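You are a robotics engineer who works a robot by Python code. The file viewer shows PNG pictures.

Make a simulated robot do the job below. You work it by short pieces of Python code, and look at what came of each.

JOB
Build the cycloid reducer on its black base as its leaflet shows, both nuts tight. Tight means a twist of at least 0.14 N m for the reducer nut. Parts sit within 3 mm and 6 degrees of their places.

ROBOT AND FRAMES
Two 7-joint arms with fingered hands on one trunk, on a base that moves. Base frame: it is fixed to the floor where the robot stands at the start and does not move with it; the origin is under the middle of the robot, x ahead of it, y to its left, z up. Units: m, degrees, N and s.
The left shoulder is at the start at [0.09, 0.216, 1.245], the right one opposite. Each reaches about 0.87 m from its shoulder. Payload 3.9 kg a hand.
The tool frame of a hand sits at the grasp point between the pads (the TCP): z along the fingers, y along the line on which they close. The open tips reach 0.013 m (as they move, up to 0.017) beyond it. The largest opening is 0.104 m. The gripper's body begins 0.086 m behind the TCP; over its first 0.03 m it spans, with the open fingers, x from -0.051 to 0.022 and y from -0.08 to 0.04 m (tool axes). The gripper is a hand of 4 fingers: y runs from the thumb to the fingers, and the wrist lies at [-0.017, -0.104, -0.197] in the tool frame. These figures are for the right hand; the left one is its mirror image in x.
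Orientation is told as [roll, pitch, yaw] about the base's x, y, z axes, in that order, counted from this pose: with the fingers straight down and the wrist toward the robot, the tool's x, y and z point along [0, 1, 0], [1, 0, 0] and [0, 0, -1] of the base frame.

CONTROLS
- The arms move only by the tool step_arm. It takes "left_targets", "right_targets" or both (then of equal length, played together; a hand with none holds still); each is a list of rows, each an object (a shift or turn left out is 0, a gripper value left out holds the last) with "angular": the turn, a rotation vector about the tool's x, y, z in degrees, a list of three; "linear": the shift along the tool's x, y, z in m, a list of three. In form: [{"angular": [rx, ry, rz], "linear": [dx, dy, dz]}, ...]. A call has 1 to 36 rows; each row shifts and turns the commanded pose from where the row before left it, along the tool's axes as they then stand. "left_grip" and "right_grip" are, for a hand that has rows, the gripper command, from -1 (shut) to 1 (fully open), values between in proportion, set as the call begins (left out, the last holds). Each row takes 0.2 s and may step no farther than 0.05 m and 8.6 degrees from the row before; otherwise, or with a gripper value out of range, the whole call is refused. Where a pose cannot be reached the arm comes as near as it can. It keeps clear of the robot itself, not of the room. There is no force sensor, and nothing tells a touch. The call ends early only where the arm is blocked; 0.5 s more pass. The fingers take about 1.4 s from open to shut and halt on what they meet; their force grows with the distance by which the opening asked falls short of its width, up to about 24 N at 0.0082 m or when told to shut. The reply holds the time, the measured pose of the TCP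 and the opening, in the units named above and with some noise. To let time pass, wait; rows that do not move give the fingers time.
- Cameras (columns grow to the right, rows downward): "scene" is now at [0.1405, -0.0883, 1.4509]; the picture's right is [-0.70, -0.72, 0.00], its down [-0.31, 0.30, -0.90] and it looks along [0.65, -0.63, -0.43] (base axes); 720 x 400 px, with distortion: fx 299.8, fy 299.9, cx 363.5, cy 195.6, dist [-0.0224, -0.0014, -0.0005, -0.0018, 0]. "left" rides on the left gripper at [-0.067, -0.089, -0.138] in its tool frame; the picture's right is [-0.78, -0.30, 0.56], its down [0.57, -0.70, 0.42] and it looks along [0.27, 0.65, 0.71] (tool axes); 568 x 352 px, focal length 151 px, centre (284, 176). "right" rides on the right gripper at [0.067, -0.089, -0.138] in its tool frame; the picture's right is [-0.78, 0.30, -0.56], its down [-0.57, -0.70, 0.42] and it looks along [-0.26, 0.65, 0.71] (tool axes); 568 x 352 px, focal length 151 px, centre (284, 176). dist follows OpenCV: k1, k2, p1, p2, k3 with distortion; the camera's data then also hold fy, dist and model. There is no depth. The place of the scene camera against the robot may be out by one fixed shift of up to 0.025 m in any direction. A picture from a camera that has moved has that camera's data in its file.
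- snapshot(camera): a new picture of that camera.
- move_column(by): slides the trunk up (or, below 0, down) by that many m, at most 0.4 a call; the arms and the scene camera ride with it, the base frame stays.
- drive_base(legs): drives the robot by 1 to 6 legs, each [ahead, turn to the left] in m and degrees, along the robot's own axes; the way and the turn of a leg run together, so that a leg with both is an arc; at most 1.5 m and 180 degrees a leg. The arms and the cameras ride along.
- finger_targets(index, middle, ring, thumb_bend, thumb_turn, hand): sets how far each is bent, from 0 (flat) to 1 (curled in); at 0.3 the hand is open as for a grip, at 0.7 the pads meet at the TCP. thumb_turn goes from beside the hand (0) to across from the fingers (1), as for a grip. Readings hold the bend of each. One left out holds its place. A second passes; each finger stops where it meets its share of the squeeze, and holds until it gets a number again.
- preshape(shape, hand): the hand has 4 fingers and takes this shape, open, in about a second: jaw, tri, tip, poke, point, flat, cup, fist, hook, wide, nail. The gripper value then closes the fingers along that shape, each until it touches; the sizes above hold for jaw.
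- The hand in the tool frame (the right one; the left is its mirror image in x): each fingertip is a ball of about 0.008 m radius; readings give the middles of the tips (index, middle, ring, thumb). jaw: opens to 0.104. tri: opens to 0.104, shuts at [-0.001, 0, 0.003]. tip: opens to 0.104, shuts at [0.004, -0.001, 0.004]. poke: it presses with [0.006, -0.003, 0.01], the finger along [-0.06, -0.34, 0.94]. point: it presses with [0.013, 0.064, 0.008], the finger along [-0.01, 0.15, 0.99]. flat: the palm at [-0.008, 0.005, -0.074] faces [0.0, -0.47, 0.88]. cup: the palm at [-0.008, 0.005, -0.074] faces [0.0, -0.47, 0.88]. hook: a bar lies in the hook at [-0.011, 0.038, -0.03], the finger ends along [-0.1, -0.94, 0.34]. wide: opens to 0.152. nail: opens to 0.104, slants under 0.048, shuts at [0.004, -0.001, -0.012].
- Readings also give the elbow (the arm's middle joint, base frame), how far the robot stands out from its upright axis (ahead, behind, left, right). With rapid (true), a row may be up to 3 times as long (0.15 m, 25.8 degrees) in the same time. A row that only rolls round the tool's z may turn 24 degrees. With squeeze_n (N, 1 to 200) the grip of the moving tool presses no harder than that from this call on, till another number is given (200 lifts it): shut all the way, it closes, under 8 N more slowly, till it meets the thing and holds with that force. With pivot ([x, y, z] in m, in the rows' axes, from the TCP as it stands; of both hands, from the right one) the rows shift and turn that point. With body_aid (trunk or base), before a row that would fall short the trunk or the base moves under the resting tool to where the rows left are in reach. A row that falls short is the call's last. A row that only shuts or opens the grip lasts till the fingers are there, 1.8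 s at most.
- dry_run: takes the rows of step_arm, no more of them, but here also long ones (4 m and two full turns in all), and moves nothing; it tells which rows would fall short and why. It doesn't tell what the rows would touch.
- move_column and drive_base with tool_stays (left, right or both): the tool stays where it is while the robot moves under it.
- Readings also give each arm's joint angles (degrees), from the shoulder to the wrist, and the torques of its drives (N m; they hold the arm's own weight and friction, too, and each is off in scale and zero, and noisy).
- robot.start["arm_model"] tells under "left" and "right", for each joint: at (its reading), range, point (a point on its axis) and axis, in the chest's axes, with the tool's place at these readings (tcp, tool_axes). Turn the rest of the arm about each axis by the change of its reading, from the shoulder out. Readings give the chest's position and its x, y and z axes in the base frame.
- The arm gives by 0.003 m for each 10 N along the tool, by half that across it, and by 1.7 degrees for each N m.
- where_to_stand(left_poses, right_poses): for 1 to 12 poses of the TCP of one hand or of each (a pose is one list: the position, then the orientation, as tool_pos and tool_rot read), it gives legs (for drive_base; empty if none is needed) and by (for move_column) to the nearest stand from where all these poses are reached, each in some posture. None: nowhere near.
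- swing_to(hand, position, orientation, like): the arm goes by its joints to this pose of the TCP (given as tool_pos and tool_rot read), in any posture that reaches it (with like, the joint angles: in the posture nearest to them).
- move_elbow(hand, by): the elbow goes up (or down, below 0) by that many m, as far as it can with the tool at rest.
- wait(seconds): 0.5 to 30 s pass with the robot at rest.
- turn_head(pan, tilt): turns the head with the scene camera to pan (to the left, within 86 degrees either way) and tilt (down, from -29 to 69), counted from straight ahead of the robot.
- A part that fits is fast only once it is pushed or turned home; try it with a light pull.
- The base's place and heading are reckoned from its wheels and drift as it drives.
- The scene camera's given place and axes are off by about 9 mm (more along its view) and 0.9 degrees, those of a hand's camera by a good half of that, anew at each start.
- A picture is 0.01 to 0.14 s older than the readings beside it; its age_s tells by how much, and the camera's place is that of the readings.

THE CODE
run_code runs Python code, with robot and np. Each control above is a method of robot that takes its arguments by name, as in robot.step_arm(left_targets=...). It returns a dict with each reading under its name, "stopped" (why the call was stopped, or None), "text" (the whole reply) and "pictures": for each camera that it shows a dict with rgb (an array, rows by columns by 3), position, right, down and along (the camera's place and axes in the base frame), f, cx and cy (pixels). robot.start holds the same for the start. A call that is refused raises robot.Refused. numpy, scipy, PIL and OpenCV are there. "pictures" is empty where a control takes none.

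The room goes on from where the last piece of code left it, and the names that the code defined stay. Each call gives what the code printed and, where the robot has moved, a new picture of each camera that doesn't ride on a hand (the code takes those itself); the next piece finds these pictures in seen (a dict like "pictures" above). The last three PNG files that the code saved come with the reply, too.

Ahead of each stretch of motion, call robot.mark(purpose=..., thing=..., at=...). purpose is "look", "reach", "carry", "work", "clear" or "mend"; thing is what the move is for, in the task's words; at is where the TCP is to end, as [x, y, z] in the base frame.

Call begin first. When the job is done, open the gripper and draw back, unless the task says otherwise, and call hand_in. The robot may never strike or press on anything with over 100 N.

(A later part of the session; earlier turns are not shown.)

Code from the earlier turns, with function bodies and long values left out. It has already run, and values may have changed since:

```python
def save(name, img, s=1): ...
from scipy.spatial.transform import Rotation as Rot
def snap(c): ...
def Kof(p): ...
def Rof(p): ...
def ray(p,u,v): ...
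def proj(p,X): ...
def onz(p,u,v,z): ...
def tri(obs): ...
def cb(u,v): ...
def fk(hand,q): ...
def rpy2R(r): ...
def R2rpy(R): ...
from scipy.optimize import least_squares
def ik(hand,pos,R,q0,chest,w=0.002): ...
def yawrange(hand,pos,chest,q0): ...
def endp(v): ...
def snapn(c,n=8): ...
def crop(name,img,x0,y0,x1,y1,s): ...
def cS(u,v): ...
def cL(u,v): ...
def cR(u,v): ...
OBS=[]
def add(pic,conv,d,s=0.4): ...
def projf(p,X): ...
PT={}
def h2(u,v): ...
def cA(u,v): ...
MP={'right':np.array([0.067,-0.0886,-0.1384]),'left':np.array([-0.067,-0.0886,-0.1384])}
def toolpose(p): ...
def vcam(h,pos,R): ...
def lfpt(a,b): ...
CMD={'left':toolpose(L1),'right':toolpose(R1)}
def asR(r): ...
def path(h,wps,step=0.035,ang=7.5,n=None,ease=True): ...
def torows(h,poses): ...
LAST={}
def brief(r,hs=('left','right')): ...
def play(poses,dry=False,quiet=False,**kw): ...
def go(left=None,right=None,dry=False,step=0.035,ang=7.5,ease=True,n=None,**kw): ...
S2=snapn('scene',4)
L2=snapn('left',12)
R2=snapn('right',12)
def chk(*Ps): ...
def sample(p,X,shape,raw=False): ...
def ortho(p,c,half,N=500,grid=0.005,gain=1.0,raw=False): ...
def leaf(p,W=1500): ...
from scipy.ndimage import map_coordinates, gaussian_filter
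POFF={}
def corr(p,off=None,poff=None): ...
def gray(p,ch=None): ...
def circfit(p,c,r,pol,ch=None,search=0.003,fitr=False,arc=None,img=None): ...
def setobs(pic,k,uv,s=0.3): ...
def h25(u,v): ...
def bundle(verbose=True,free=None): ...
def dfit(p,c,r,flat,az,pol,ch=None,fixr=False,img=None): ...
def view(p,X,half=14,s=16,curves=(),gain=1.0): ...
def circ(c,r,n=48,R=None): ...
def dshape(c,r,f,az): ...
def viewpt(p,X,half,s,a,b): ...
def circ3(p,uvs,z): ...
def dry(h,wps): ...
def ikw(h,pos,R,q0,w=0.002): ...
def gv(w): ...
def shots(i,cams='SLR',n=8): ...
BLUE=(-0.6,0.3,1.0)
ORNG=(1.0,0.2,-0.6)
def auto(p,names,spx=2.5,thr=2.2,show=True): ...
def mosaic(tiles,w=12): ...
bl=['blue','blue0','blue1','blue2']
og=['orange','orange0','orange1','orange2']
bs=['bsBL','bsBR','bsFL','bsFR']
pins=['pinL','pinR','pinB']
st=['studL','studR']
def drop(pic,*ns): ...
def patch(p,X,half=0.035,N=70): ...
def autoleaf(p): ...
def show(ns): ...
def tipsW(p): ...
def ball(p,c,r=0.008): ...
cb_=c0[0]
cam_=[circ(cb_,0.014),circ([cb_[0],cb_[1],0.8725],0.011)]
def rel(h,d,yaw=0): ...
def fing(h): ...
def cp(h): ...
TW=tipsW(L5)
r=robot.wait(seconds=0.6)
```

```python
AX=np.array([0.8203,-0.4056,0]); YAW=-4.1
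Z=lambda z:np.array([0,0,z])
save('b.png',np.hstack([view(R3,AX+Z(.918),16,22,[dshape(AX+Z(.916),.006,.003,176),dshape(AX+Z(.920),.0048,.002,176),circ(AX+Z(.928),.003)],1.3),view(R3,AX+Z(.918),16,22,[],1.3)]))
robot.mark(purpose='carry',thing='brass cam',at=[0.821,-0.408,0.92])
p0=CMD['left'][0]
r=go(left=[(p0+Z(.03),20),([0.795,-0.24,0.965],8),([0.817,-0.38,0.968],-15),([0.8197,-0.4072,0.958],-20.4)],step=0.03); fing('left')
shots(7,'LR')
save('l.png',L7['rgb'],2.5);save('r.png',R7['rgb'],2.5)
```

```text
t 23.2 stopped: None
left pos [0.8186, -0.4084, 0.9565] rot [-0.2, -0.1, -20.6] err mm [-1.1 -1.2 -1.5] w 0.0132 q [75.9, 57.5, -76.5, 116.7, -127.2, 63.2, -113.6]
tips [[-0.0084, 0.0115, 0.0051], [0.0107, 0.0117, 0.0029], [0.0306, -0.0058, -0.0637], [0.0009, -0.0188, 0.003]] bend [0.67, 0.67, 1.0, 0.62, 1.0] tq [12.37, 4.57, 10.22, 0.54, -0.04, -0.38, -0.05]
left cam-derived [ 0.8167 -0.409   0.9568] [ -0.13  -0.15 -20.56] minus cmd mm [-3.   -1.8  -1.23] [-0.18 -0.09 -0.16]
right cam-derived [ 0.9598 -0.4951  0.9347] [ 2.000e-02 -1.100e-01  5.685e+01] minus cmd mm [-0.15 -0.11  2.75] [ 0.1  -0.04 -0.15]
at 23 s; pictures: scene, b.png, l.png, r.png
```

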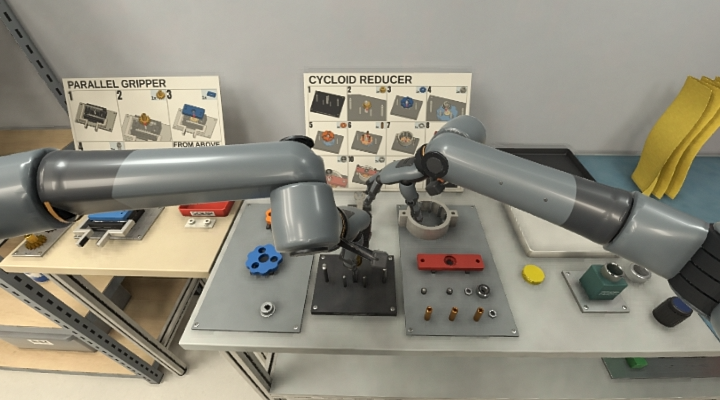

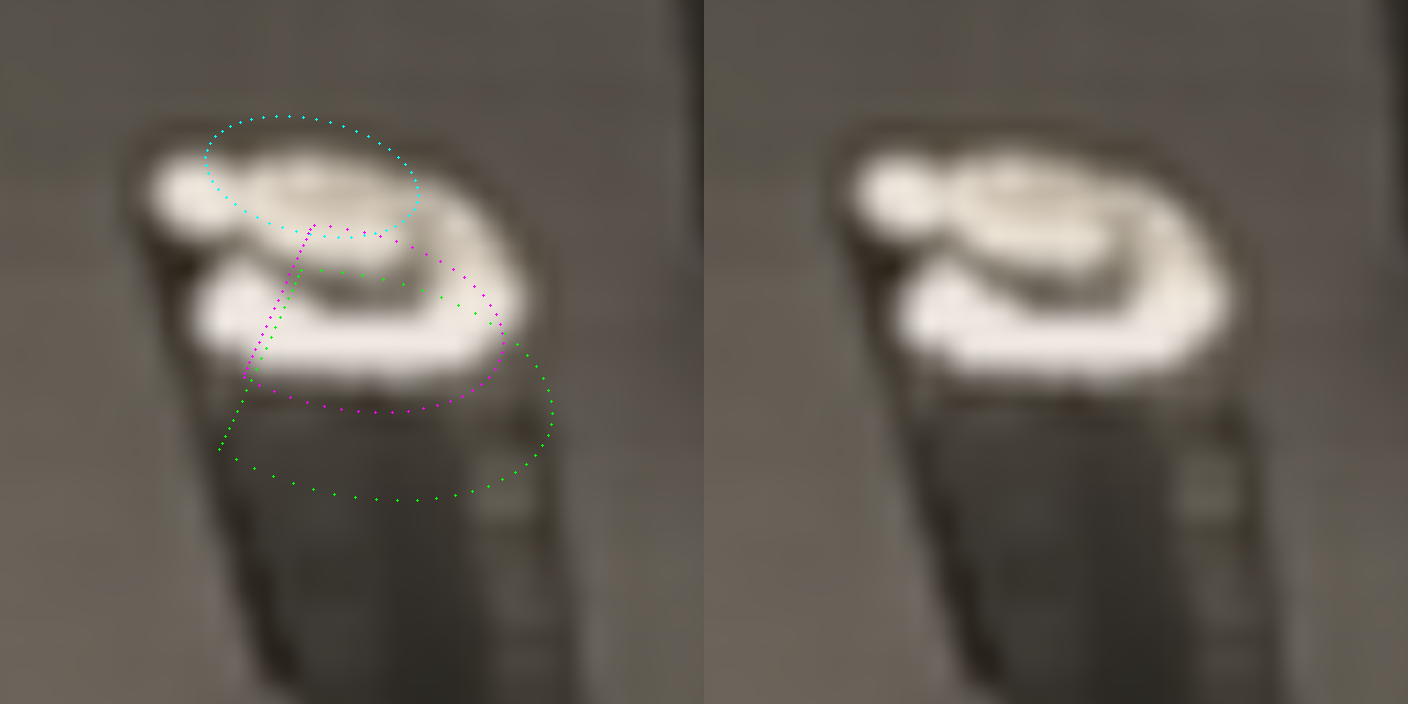

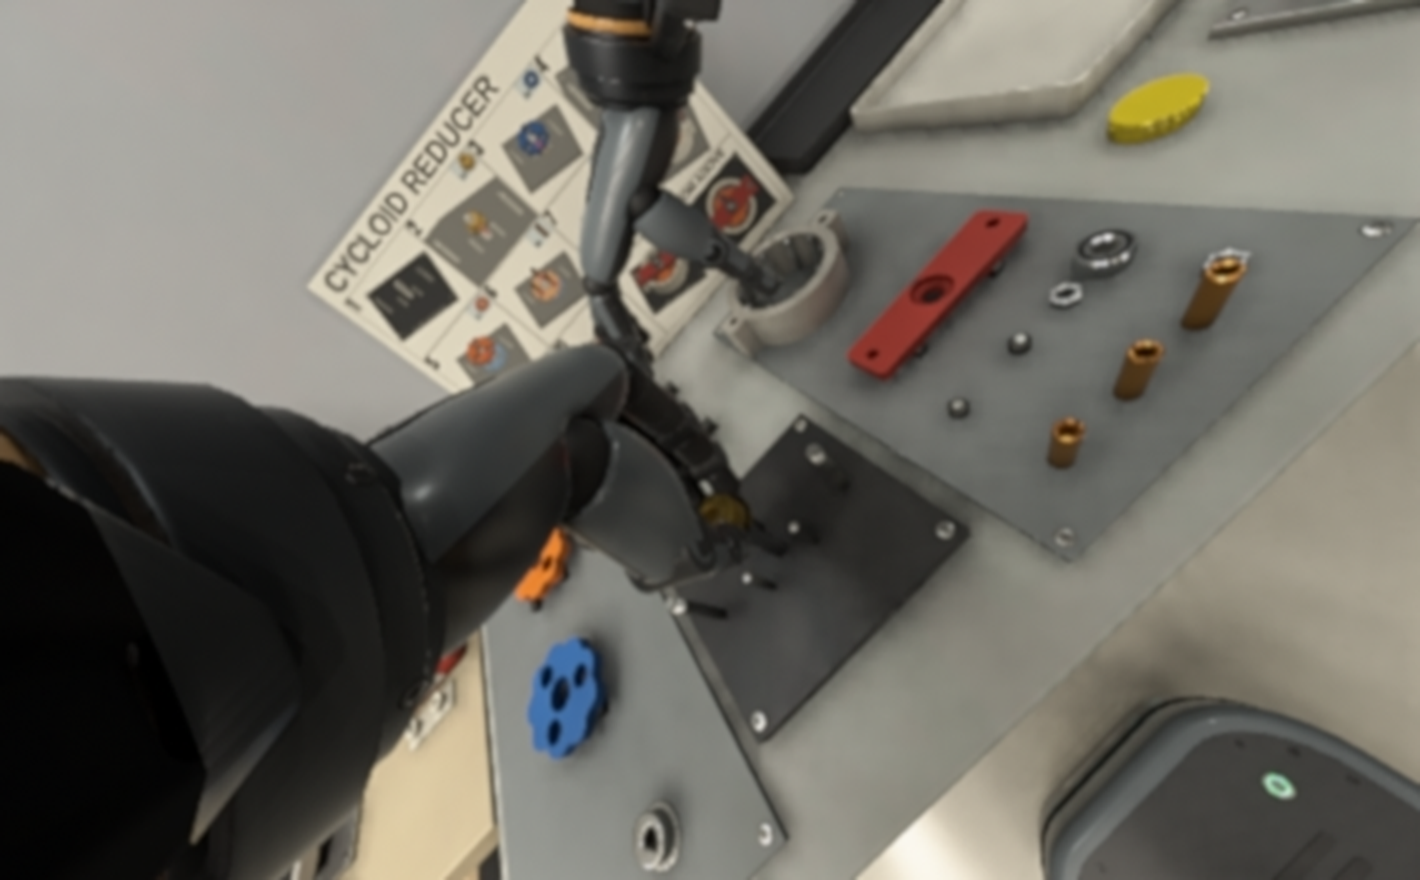

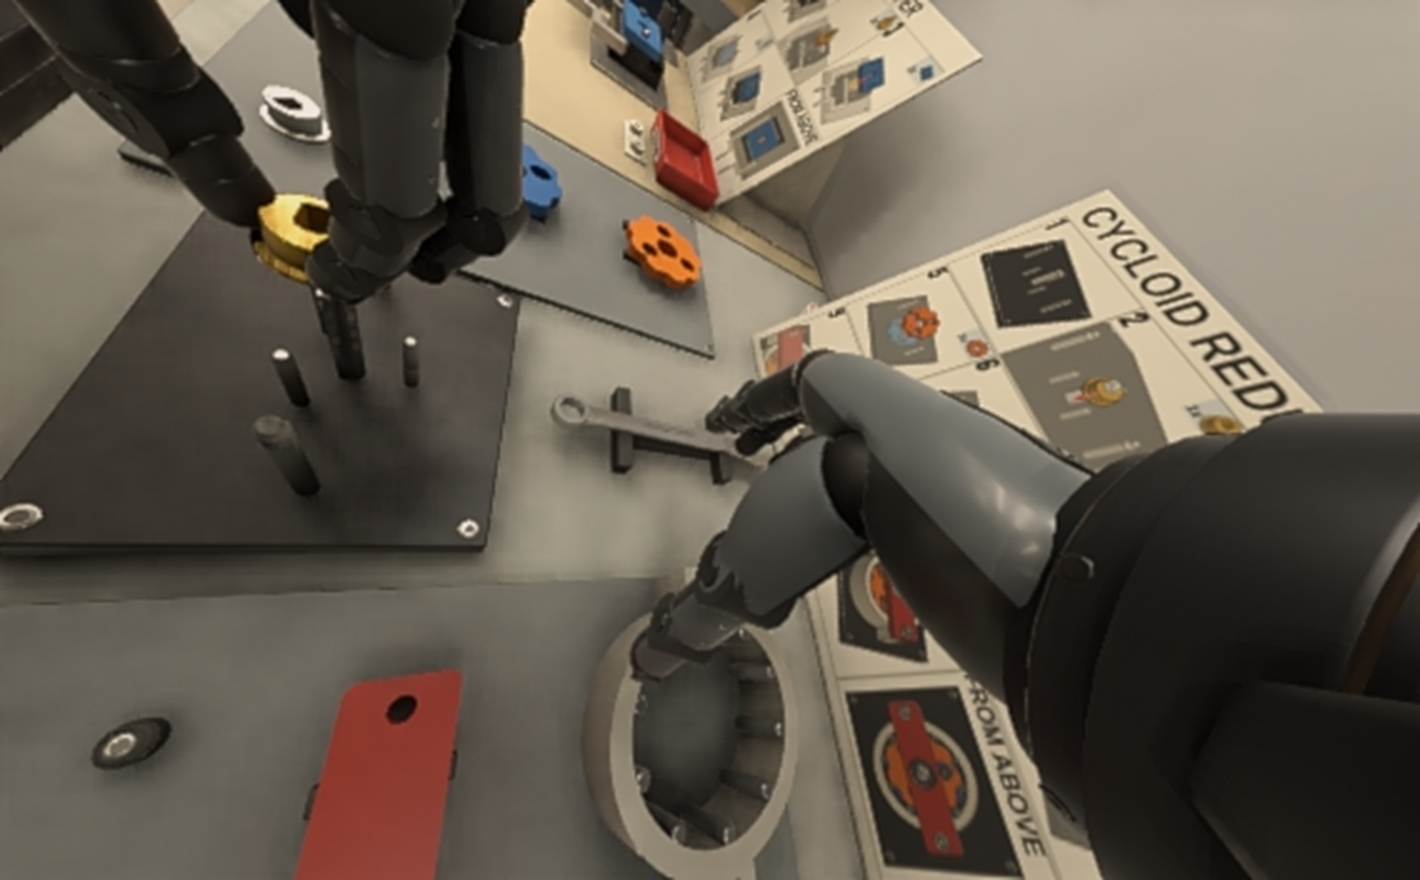

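```python
T=auto(L7,bl+['bsBR','bsFL','bsFR','pinL','pinR','mLFR','mRFL','barL','barR','ringL'],3)+auto(R7,og+['bsBL','bsBR','pinR','pinB','barL'],3)
print(autoleaf(L7),autoleaf(R7))
drop('L7','lp01','lp02','lp03','lp12','lp13') 
save('c.png',mosaic(T))
bundle()
show(bs+pins+st+['cLBR'])
Xc=AX+Z(.945)
save('a.png',np.hstack([view(R7,Xc,30,12,[],1.3),view(L7,Xc,22,360/22,[],2.0)]))
```

```text
4 1
scene [ 4.  13.3 12.4] [ 0.65  0.26 -1.08] sd [1.3 2.5 2. ] [0.12 0.12 0.08]
left [-0.1  3.8 -3.2] [-0.05  0.22  0.32] sd [1.7 1.4 2.1] [0.08 0.1  0.09]
right [2.1 0.8 0.4] [ 0.04 -0.05  0.03] sd [1.7 1.3 2.1] [0.1  0.07 0.08]
R1 rms 0.21 [-0.1 -0.1  0.5] [-0.09  0.05  0.03] []
R2 rms 0.19 [0.  0.1 0.3] [ 0.03 -0.03  0.02] []
L2 rms 0.19 [-0.2 -0.2 -0.1] [ 0.01 -0.02  0.01] []
L3 rms 0.27 [-0.  -0.   0.2] [-0.02 -0.01 -0.01] []
R3 rms 0.24 [-0.   0.3 -0.1] [-0.03  0.02 -0.  ] []
S2 rms 0.08 [-0.  0. -0.] [0. 0. 0.] []
L7 rms 0.57 [0.4 0.5 0.3] [ 0.01  0.05 -0.01] [('ringL', [2.84, -0.52])]
R7 rms 0.13 [ 0.1 -0.2 -0.8] [ 0.08 -0.03 -0.05] []
bsBL [ 0.8813 -0.3373  0.8683]; bsBR [ 0.871  -0.481   0.8683]; bsFL [ 0.7679 -0.3292  0.8685]; bsFR [ 0.7572 -0.4731  0.8684]; pinL [ 0.8096 -0.3851  0.9017]; pinR [ 0.8069 -0.4238  0.9016]; pinB [ 0.8419 -0.4068  0.9016]; studL [ 0.8238 -0.3486  0.9229]; studR [ 0.8155 -0.4624  0.9229]; cLBR [ 1.0541 -0.3264  0.8591]
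at 23 s; pictures: c.png, a.png
```

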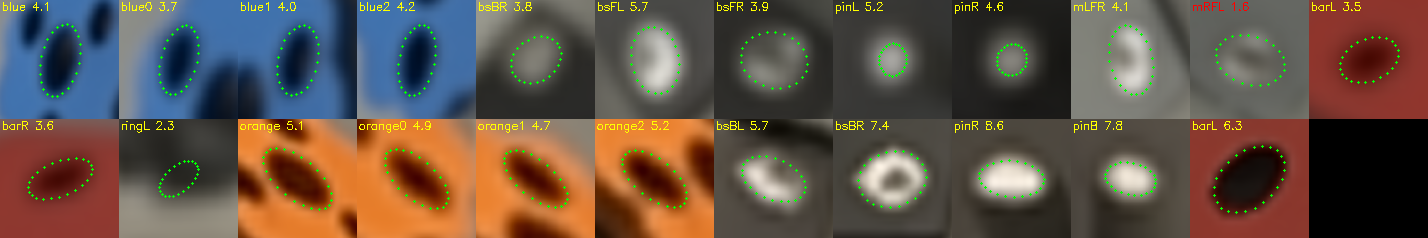

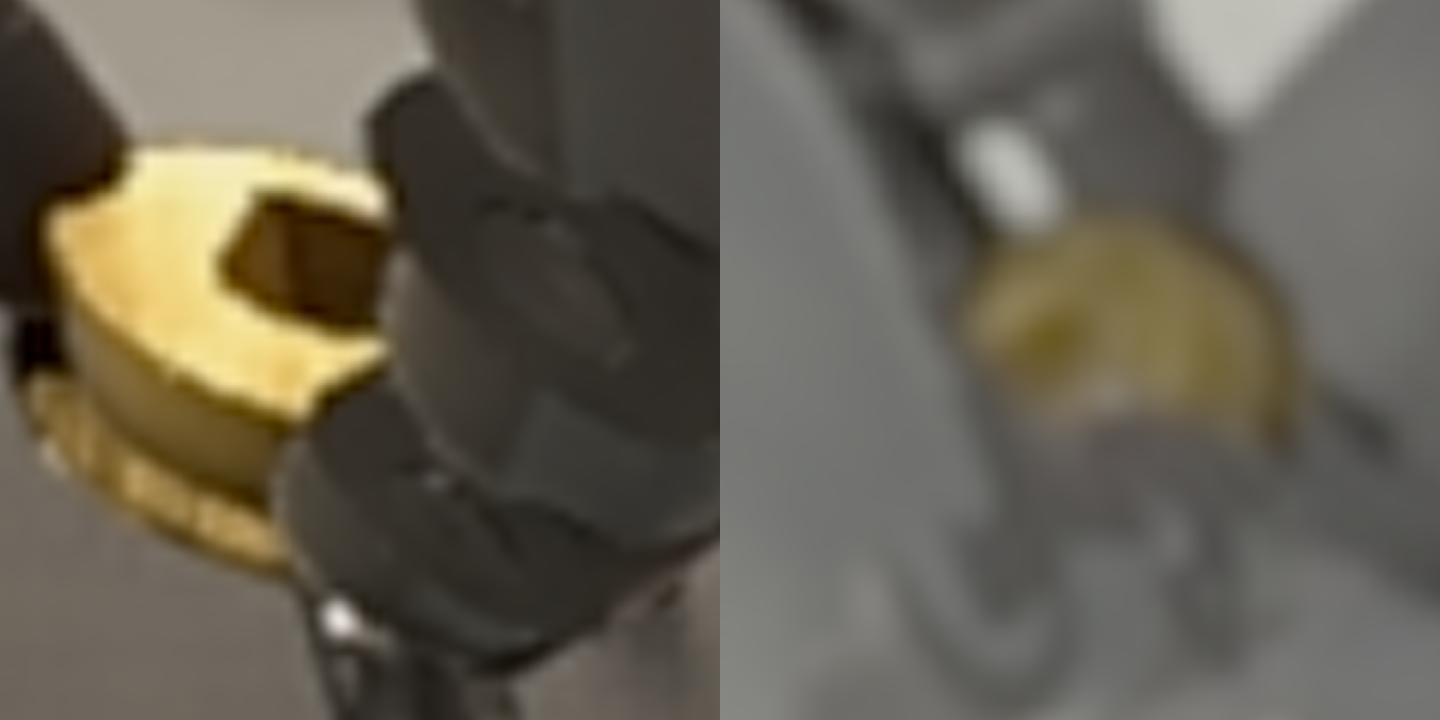

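```python
drop('L7','ringL'); bundle(False)
AX=(np.mean([PT[n] for n in pins],0)+np.mean([PT[n] for n in st],0))/2*[1,1,0]; print('AX',AX)
def polyd(uv,C):
    A=C;B=np.roll(C,-1,0);d=B-A; t=np.clip(((uv[:,None]-A)*d).sum(2)/((d*d).sum(1)+1e-12),0,1); F=A+t[...,None]*d; D=uv[:,None]-F; n=np.linalg.norm(D,axis=2); i=n.argmin(1); k=np.arange(len(uv))
    return n[k,i]*np.sign(d[i,0]*D[k,i,1]-d[i,1]*D[k,i,0])
def Rx(x): return Rot.from_rotvec(np.radians([x[3],x[4],0])).as_matrix()@Rot.from_euler('z',x[5],degrees=True).as_matrix()
def place(x,C): return x[:3]+C@Rx(x).T
def fitpose(model,obs,x0,prior=(.01,.01,.01,10,10,20),pr=True):
    x0=np.array(x0,float); Q=[(corr(p),k,np.array(uv,float),s) for p,k,uv,s in obs]; sc=np.array([.001]*3+[1]*3)
    def res(y):
        x=x0+y*sc; out=[]
        for q,k,uv,s in Q:
            C=projf(q,place(x,model[k])); out.append((polyd(uv,C) if len(C)>1 else (uv-C).ravel())/s)
        return np.concatenate(out+[(x-x0)/prior])
    s=least_squares(res,np.zeros(6),loss='soft_l1',f_scale=1.5,diff_step=None); x=x0+s.x*sc; sd=np.sqrt(np.diag(np.linalg.inv(s.jac.T@s.jac)))
    if pr: print('pose',x[:3].round(4),'tilt x,y',x[3:5].round(1),'yaw',x[5].round(1),'sd',sd.round(2),'rms',np.sqrt(np.mean(s.fun**2)).round(2))
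    return x
def cammodel(e): return {'top':circ([0,e,.013],.011),'hole':dshape([0,0,.013],.0062,.0032,180),'fl0':circ([0,e,0],.014),'fl1':circ([0,e,.002],.014),'foot':circ([0,e,.002],.011)}
MB=cammodel(-.0025)
def vp(p,X,half,pts,ox=0,oy=0,size=720): return [viewpt(p,X,half,size/2/half,a-ox,b-oy) for a,b in pts]
Xc_old=Xc
ob=[(R7,'top',vp(R7,Xc,30,[(130,148),(200,145),(280,150),(350,175),(385,195),(48,220),(75,290),(130,350),(200,393),(300,420)]),.4),
(R7,'hole',vp(R7,Xc,30,[(260,200),(240,230),(222,262),(240,295),(290,323),(375,335),(300,192),(385,218)]),.4),
(R7,'fl0',vp(R7,Xc,30,[(55,470),(120,520),(200,555),(280,577)]),.5),
(R7,'foot',vp(R7,Xc,30,[(80,395),(130,445),(200,485),(270,512)]),.6),
(L7,'top',vp(L7,Xc,22,[(965,320),(985,265),(990,375)],720),.8),
(L7,'fl1',vp(L7,Xc,22,[(1130,215),(1220,240),(1280,310),(1305,390)],720),.6)]
xb=fitpose(MB,ob,[0.817,-0.407,0.937,0,0,-4])
def ov(p,model,x,X,half,keys=None,g=1.3,size=720): return view(p,X,half,size/2/half,[place(x,model[k]) for k in (keys or model)],g)[:size-1,:size-1]
save('a.png',np.hstack([ov(R7,MB,xb,Xc,30),ov(L7,MB,xb,Xc,22,g=2)]))
print(toolpose(L7)[0]+POFF['L7'][:3])
```

```text
AX [ 0.81956    -0.40535581  0.        ]
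pose [ 0.8179 -0.4028  0.9369] tilt x,y [0.3 2.2] yaw -2.4 sd [0.32 0.49 0.45 0.96 1.45 2.62] rms 1.2
[ 0.81711998 -0.4084146   0.95700155]
at 23 s; pictures: a.png
```

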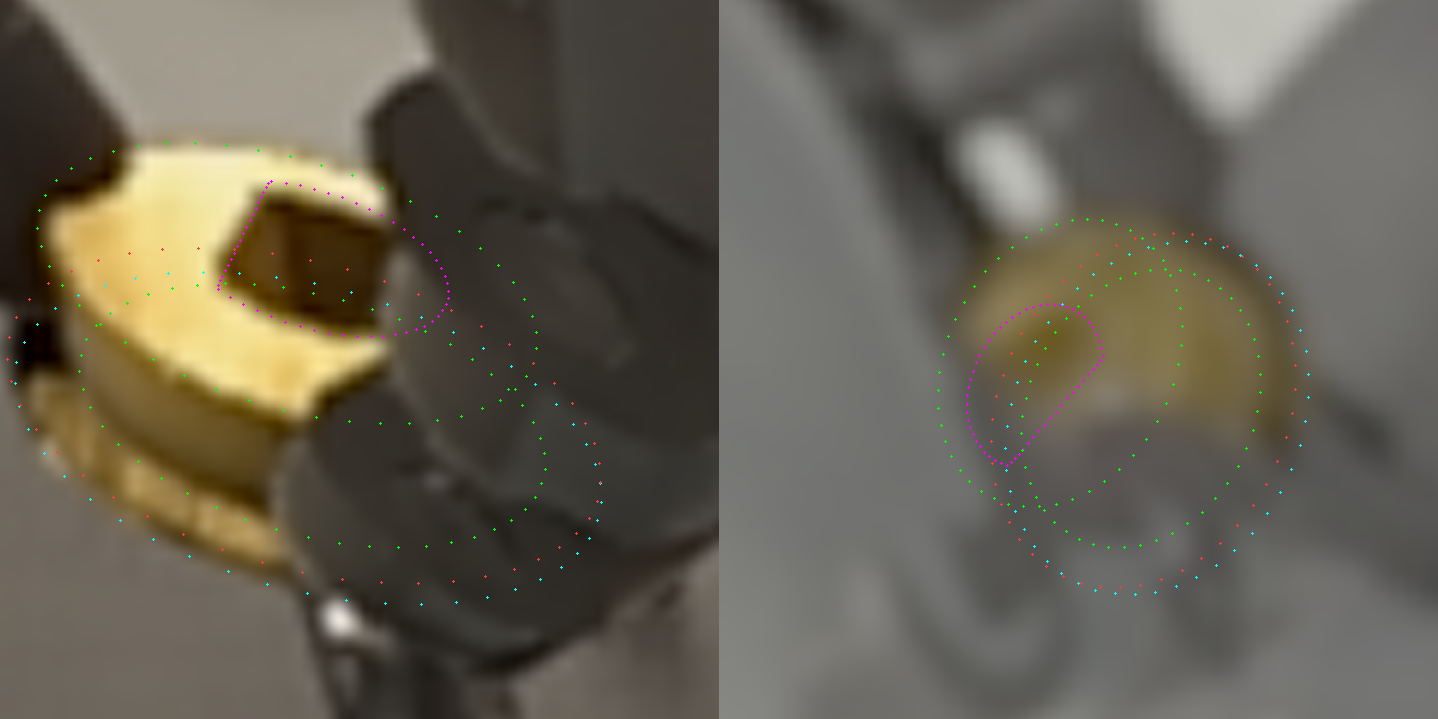

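```python
r=go(left=[rel('left',[0.0017,-0.0026,-0.004],-1),rel('left',[0.0017,-0.0026,-0.011],-1)],step=0.006); fing('left')
shots(8,'LR')
def regonly(p,names,spx=2.5,extra=()):
    """register one picture on known points"""
    T=auto(p,names,spx); os_=[o for o in OBS if o[0]==p['name']]; ps=np.array([.0006]*3+[.0012]*3)
    X=np.array([PT[o[1]] for o in os_]);UV=np.array([o[2:4] for o in os_]);SG=np.array([o[4] for o in os_])[:,None]
    f=lambda e:np.r_[((projf(corr(p,None,{p['name']:e*ps}),X)-UV)/SG).ravel(),e]
    s=least_squares(f,np.zeros(6),loss='soft_l1',f_scale=1.5); POFF[p['name']]=s.x*ps
    e=s.fun[:-6].reshape(-1,2)*SG; print(p['name'],len(os_),'rms',np.sqrt((e**2).mean()).round(2),(POFF[p['name']][:3]*1000).round(2),[(o[1],d.round(1).tolist()) for o,d in zip(os_,e) if abs(d).max()>.9])
    for o,d in zip(os_,e):
        if abs(d).max()>1.2: drop(p['name'],o[1])
    return T
regonly(L8,bl+['bsBR','bsFL','bsFR','pinL','pinR','mLFR','barL','barR']);regonly(R8,og+['bsBL','bsBR','pinR','pinB','barL'])
def tp(p):
    a,R=toolpose(p);e=POFF.get(p['name'],np.zeros(6)); Rc=Rof(p); Rw=Rc.T@Rot.from_rotvec(e[3:]).as_matrix().T@Rc
    R2=Rw@R; return np.array(p['position'])+e[:3]-R2@MP[p['cam']],R2
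def carry(x,p1,p2):
    a,A=tp(p1);b,B=tp(p2); pos=b+B@A.T@(x[:3]-a); R=B@A.T@Rx(x); return R2x(pos,R)
def R2x(pos,R):
    z=R[:,2]; v=np.cross([0,0,1.],z); v=v/(np.linalg.norm(v)+1e-12)*np.arccos(np.clip(z[2],-1,1)); Rz=Rot.from_rotvec(v).as_matrix().T@R
    return np.r_[pos,np.degrees(v[:2]),np.degrees(np.arctan2(Rz[1,0],Rz[0,0]))]
x8=carry(xb,L7,L8);print(x8.round(4))
Xc=AX+Z(.934)
save('a.png',np.hstack([ov(R8,MB,x8,Xc,30,['top','hole','fl0']),ov(L8,MB,x8,Xc,22,['top','hole','fl1'],g=2)]))
```

```text
t 24.2 stopped: None
left pos [0.8224, -0.4101, 0.9454] rot [-0.3, -0.2, -21.4] err mm [ 1.  -0.3 -1.6] w 0.0131 q [75.1, 56.6, -77.3, 115.3, -128.2, 61.8, -114.3]
tips [[-0.0084, 0.0115, 0.0051], [0.0107, 0.0117, 0.0029], [0.0306, -0.0058, -0.0637], [0.0009, -0.0188, 0.003]] bend [0.67, 0.67, 1.0, 0.62, 1.0] tq [12.47, 4.08, 9.7, 1.08, 0.03, -0.62, -0.01]
left cam-derived [ 0.8205 -0.4116  0.946 ] [ -0.13  -0.27 -21.39] minus cmd mm [-0.87 -1.84 -1.02] [-0.22 -0.21  0.01]
right cam-derived [ 0.9601 -0.4947  0.9329] [ 0.06 -0.13 56.76] minus cmd mm [0.06 0.32 0.94] [ 0.14 -0.03 -0.24]
L8 12 rms 0.27 [0.4  1.3  0.46] []
R8 9 rms 0.12 [-0.26 -0.86  0.38] []
[ 0.8218 -0.4047  0.9263  0.2869  2.1325 -3.2324]
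at 24 s; pictures: scene, a.png
```

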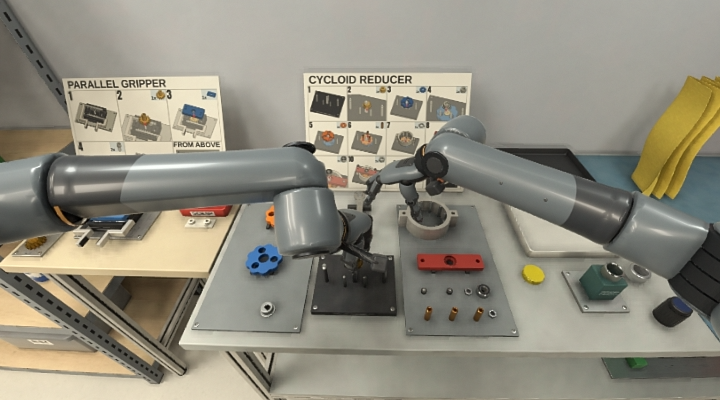

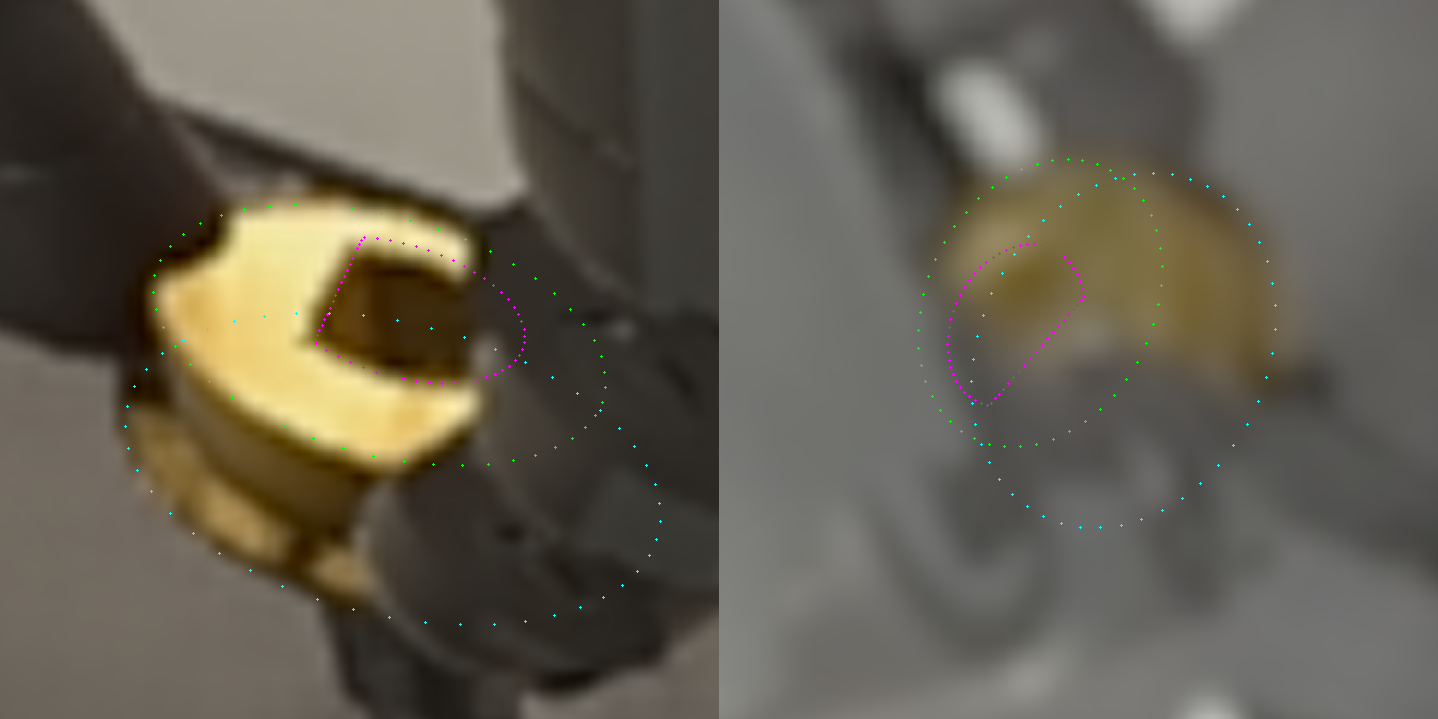

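```python
r=go(left=[rel('left',[-0.002,-0.0008,-0.0015],-0.5)],n=2); fing('left')
shots(9,'LR',6)
regonly(L9,bl+['bsBR','bsFL','bsFR','pinL','pinR','mLFR','barL','barR']);regonly(R9,og+['bsBL','bsBR','pinR','pinB','barL'])
x9=carry(xb,L7,L9);print(x9.round(4),((x9[:3]-AX)*1000).round(1))
save('a.png',np.hstack([ov(R9,MB,x9,Xc,30,['top','hole','fl0']),ov(L9,MB,x9,Xc,22,['top','hole','fl1'],g=2)]))
```

```text
t 24.8 stopped: None
left pos [0.8196, -0.4115, 0.9453] rot [-0.2, -0.4, -21.9] err mm [ 0.2 -0.9 -0.2] w 0.0129 q [75.0, 56.7, -77.4, 115.5, -128.3, 61.4, -114.6]
tips [[-0.0079, 0.0103, 0.0034], [0.0107, 0.0117, 0.0029], [0.0299, -0.0035, -0.0655], [0.0009, -0.0188, 0.003]] bend [0.68, 0.67, 1.0, 0.62, 1.0] tq [12.11, 4.7, 10.46, 1.29, 0.02, -0.61, -0.15]
left cam-derived [ 0.8192 -0.4113  0.9444] [ -0.17  -0.22 -22.  ] minus cmd mm [-0.22 -0.66 -1.06] [-0.24 -0.14 -0.1 ]
right cam-derived [ 0.96   -0.4947  0.9331] [ 5.000e-02 -1.400e-01  5.676e+01] minus cmd mm [-0.02  0.32  1.05] [ 0.14 -0.03 -0.24]
L9 12 rms 0.22 [0.31 0.7  0.69] []
R9 9 rms 0.11 [-0.21 -0.91  0.3 ] []
[ 0.8204 -0.4049  0.925   0.262   2.1799 -3.8129] [8.00e-01 4.00e-01 9.25e+02]
at 25 s; pictures: scene, a.png
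```

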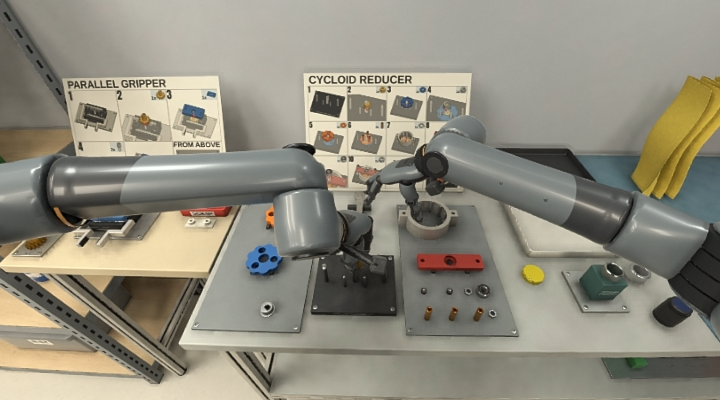

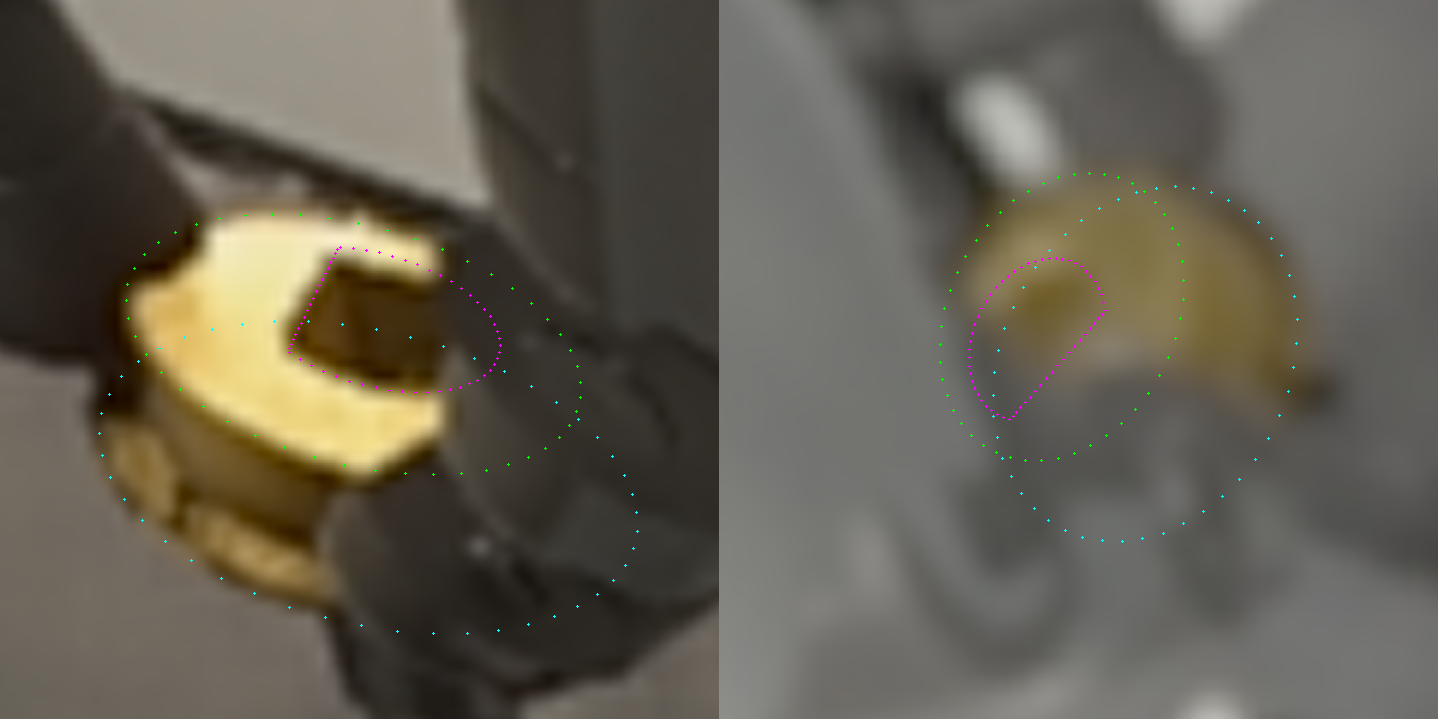

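```python
r=go(left=[rel('left',[-0.0007,-0.0001,-0.001]),rel('left',[-0.0007,-0.0001,-0.007])],n=4,ease=False); fing('left')
shots(10,'LR',6)
regonly(L10,bl+['bsBR','bsFL','bsFR','pinL','pinR','mLFR','barL','barR']);regonly(R10,og+['bsBL','bsBR','pinR','pinB','barL'])
x10=carry(xb,L7,L10);print(x10.round(4),((x10[:3]-AX)*1000).round(1))
Xc=AX+Z(.928)
save('a.png',np.hstack([ov(R10,MB,x10,Xc,30,['top','hole','fl0']),ov(L10,MB,x10,Xc,22,['top','hole','fl1'],g=2)]))
```

```text
t 25.9 stopped: None
left pos [0.8211, -0.4117, 0.9393] rot [-0.1, -0.4, -21.9] err mm [ 2.4 -1.   0.8] w 0.0129 q [74.5, 56.2, -77.8, 115.3, -129.3, 61.2, -114.2]
tips [[-0.0079, 0.0103, 0.0034], [0.0107, 0.0117, 0.0029], [0.0299, -0.0035, -0.0655], [0.0009, -0.0188, 0.003]] bend [0.68, 0.67, 1.0, 0.62, 1.0] tq [12.72, 3.96, 10.25, 1.44, 0.09, -0.75, -0.03]
left cam-derived [ 0.8185 -0.4107  0.938 ] [ -0.03  -0.21 -21.97] minus cmd mm [-0.23  0.02 -0.51] [-0.11 -0.18 -0.07]
right cam-derived [ 0.9599 -0.4945  0.9332] [ 4.000e-02 -1.300e-01  5.677e+01] minus cmd mm [-0.11  0.5   1.15] [ 0.13 -0.04 -0.23]
L10 12 rms 0.2 [0.42 0.26 0.62] []
R10 9 rms 0.1 [-0.14 -0.8   0.42] []
[ 0.8198 -0.4049  0.9185  0.3581  2.142  -3.7953] [2.000e-01 5.000e-01 9.185e+02]
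at 26 s; pictures: scene, a.png
```

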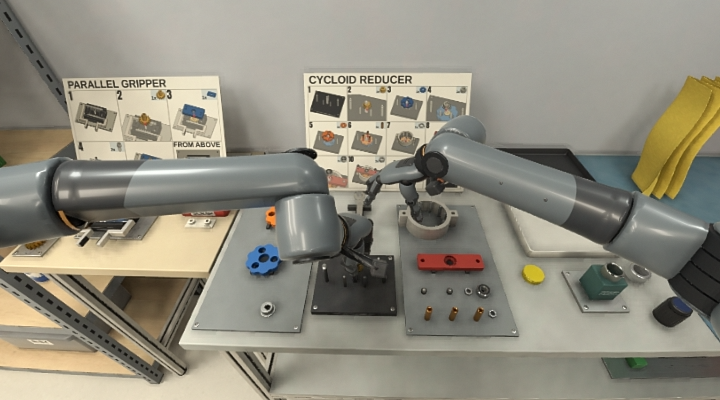

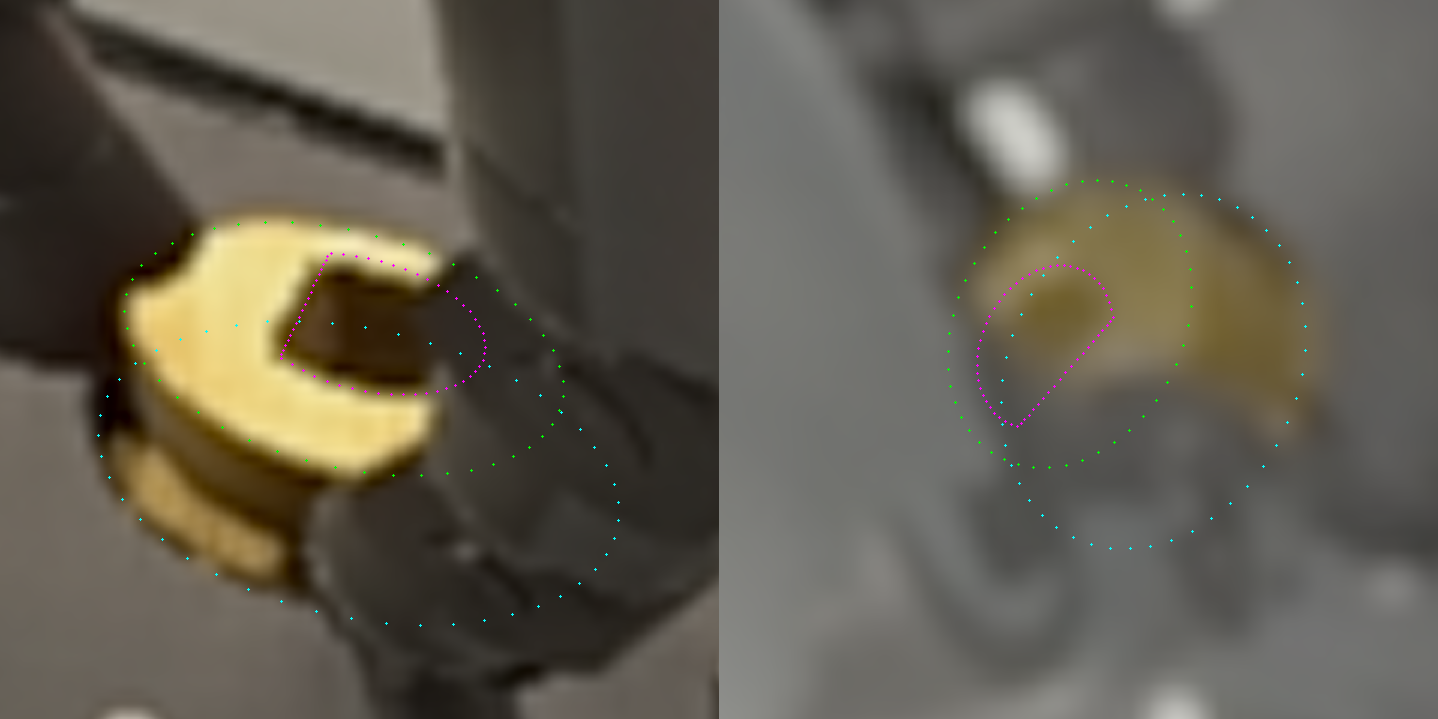

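```python
r=go(left=[rel('left',[0,0,-0.014])],n=4); fing('left'); cp('left')
R11a=snapn('right',4)
robot.mark(purpose='clear',thing='brass cam',at=[float(v) for v in CMD['left'][0]])
r=go(left=[rel('left',[0,0,0])],n=3,left_grip=gv(0.04)); fing('left')
shots(11,'LR',6)
Xc=AX+Z(.895)
save('a.png',np.hstack([view(R11a,Xc,45,8,[],1.3),view(R11,Xc,45,8,[],1.3)]))
```

```text
t 27.0 stopped: None
left pos [0.82, -0.4107, 0.9241] rot [-0.1, -0.4, -21.9] err mm [ 1.3  0.  -0.4] w 0.0129 q [73.3, 55.3, -78.7, 114.6, -131.4, 60.5, -113.4]
tips [[-0.0079, 0.0103, 0.0034], [0.0107, 0.0117, 0.0029], [0.0299, -0.0035, -0.0655], [0.0009, -0.0188, 0.003]] bend [0.68, 0.68, 1.0, 0.62, 1.0] tq [11.15, 3.44, 8.48, 2.35, 0.19, -0.98, -0.04]
left cam-derived [ 0.8182 -0.4119  0.9239] [ -0.05  -0.32 -21.92] minus cmd mm [-0.52 -1.24 -0.56] [-0.17 -0.28 -0.02]
t 28.8 stopped: None
left pos [0.8208, -0.4132, 0.9251] rot [-0.2, -0.4, -21.9] err mm [ 2.1 -2.5  0.6] w 0.0392 q [73.3, 55.3, -78.7, 114.6, -131.4, 60.4, -113.4]
tips [[-0.0092, 0.0272, 0.0042], [0.0111, 0.0274, 0.004], [0.0307, -0.0075, -0.0542], [-0.0001, -0.0289, 0.0031]] bend [0.54, 0.55, 0.95, 0.55, 1.0] tq [12.16, 5.1, 9.7, 1.52, 0.06, -0.51, -0.08]
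left cam-derived [ 0.8187 -0.4117  0.9232] [ -0.06  -0.27 -21.89] minus cmd mm [ 0.04 -1.05 -1.25] [-0.16 -0.23  0.01]
right cam-derived [ 0.96   -0.4948  0.933 ] [ 5.000e-02 -1.300e-01  5.675e+01] minus cmd mm [-0.02  0.21  1.05] [ 0.14 -0.03 -0.25]
at 29 s; pictures: scene, a.png
```

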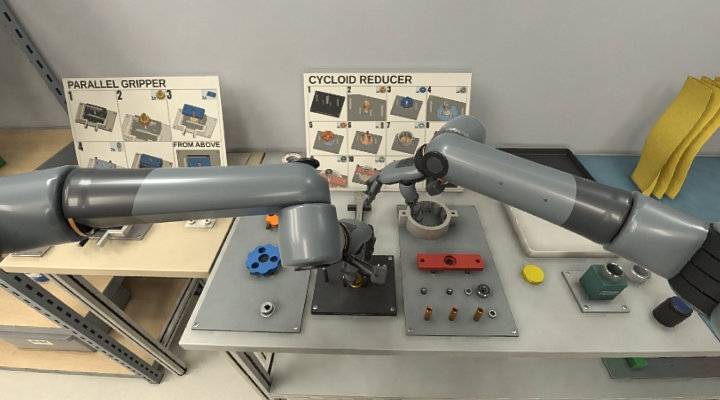

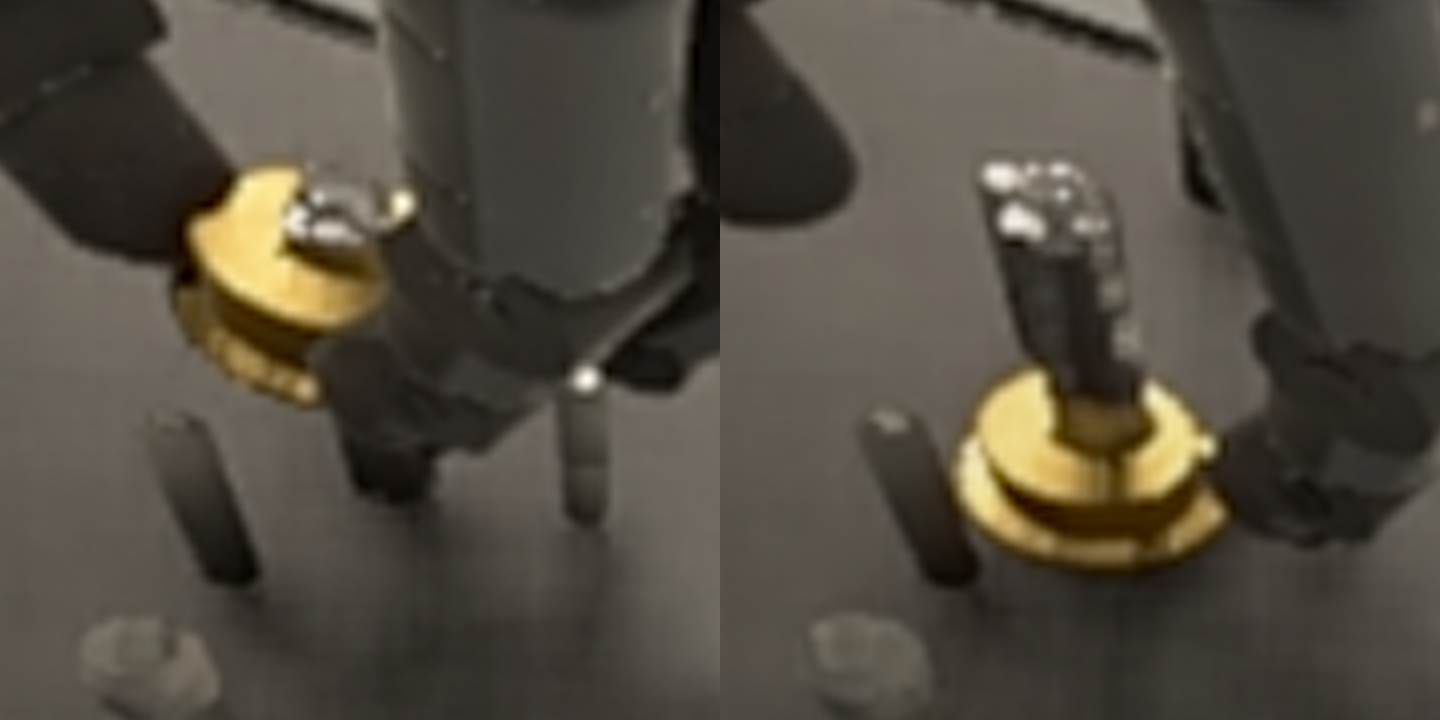

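```python
regonly(R11,og+['bsBL','bsBR','barL'])
ZB=0.8672
xs=np.r_[AX[:2],ZB,0,0,YAW]
def discpose(nm):
    c=np.mean([PT[nm+str(i)] for i in range(3)]+[PT[nm]],0); a=[np.degrees(np.arctan2(*(PT[nm+str(i)]-c)[1::-1])) for i in range(3)]
    a0=a[0]+np.mean([(x-a[0]+60)%120-60 for x in a]); return c,a0,np.mean([np.linalg.norm(PT[nm+str(i)]-c) for i in range(3)])
print(discpose('blue'),discpose('orange'))
def outline(p,c,ch,r0=0.029,r1=0.042):
    g=gray(p,ch);q=corr(p); az=np.arange(0,360,4.); rr=np.linspace(r0,r1,53); out=[]
    for a in az:
        uv=projf(q,c+rr[:,None]*[np.cos(np.radians(a)),np.sin(np.radians(a)),0]); v=map_coordinates(g,[uv[:,1],uv[:,0]],order=1); d=np.gradient(gaussian_filter(v,2)); out.append(rr[d.argmin()])
    out=np.array(out); A=np.c_[np.ones(90),np.cos(np.radians(9*az)),np.sin(np.radians(9*az))]; x=np.linalg.lstsq(A,out,rcond=None)[0]
    return round(x[0],4),round(np.hypot(*x[1:]),4),round(np.degrees(np.arctan2(x[2],x[1]))/9,1)
cB,aB,_=discpose('blue');cO,aO,_=discpose('orange')
print('blue',outline(L2,cB,BLUE),outline(S2,cB,BLUE),outline(R3,cB,BLUE)); print('orange',outline(R2,cO,ORNG),outline(S2,cO,ORNG))
save('a.png',np.hstack([ov(R11,MB,xs,AX+Z(.875),25,['top','fl0']),view(R3,cB-Z(.005),30,12,[],1.5)[:719,:719]]))
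save('b.png',np.hstack([ortho(P,[cB[0],cB[1],0.869],0.055,grid=.01,gain=1.5) for P in (L2,S2,R3)]))
save('c.png',np.hstack([ortho(P,[cO[0],cO[1],0.869],0.055,grid=.01,gain=1.5) for P in (R2,S2,R3)]))
```

```text
R11 6 rms 0.07 [-0.13 -0.75  0.37] []
(array([ 0.87870402, -0.21413313,  0.87823667]), np.float64(20.959791791515688), np.float64(0.022428250151983936)) (array([ 1.00858366, -0.22958034,  0.87797762]), np.float64(-29.25270830386187), np.float64(0.022438096503611313))
blue (np.float64(0.036), np.float64(0.0019), np.float64(-9.3)) (np.float64(0.0361), np.float64(0.0014), np.float64(-10.6)) (np.float64(0.0362), np.float64(0.0017), np.float64(-8.4))
orange (np.float64(0.0361), np.float64(0.0022), np.float64(1.5)) (np.float64(0.0362), np.float64(0.002), np.float64(0.4))
at 29 s; pictures: a.png, b.png, c.png
```

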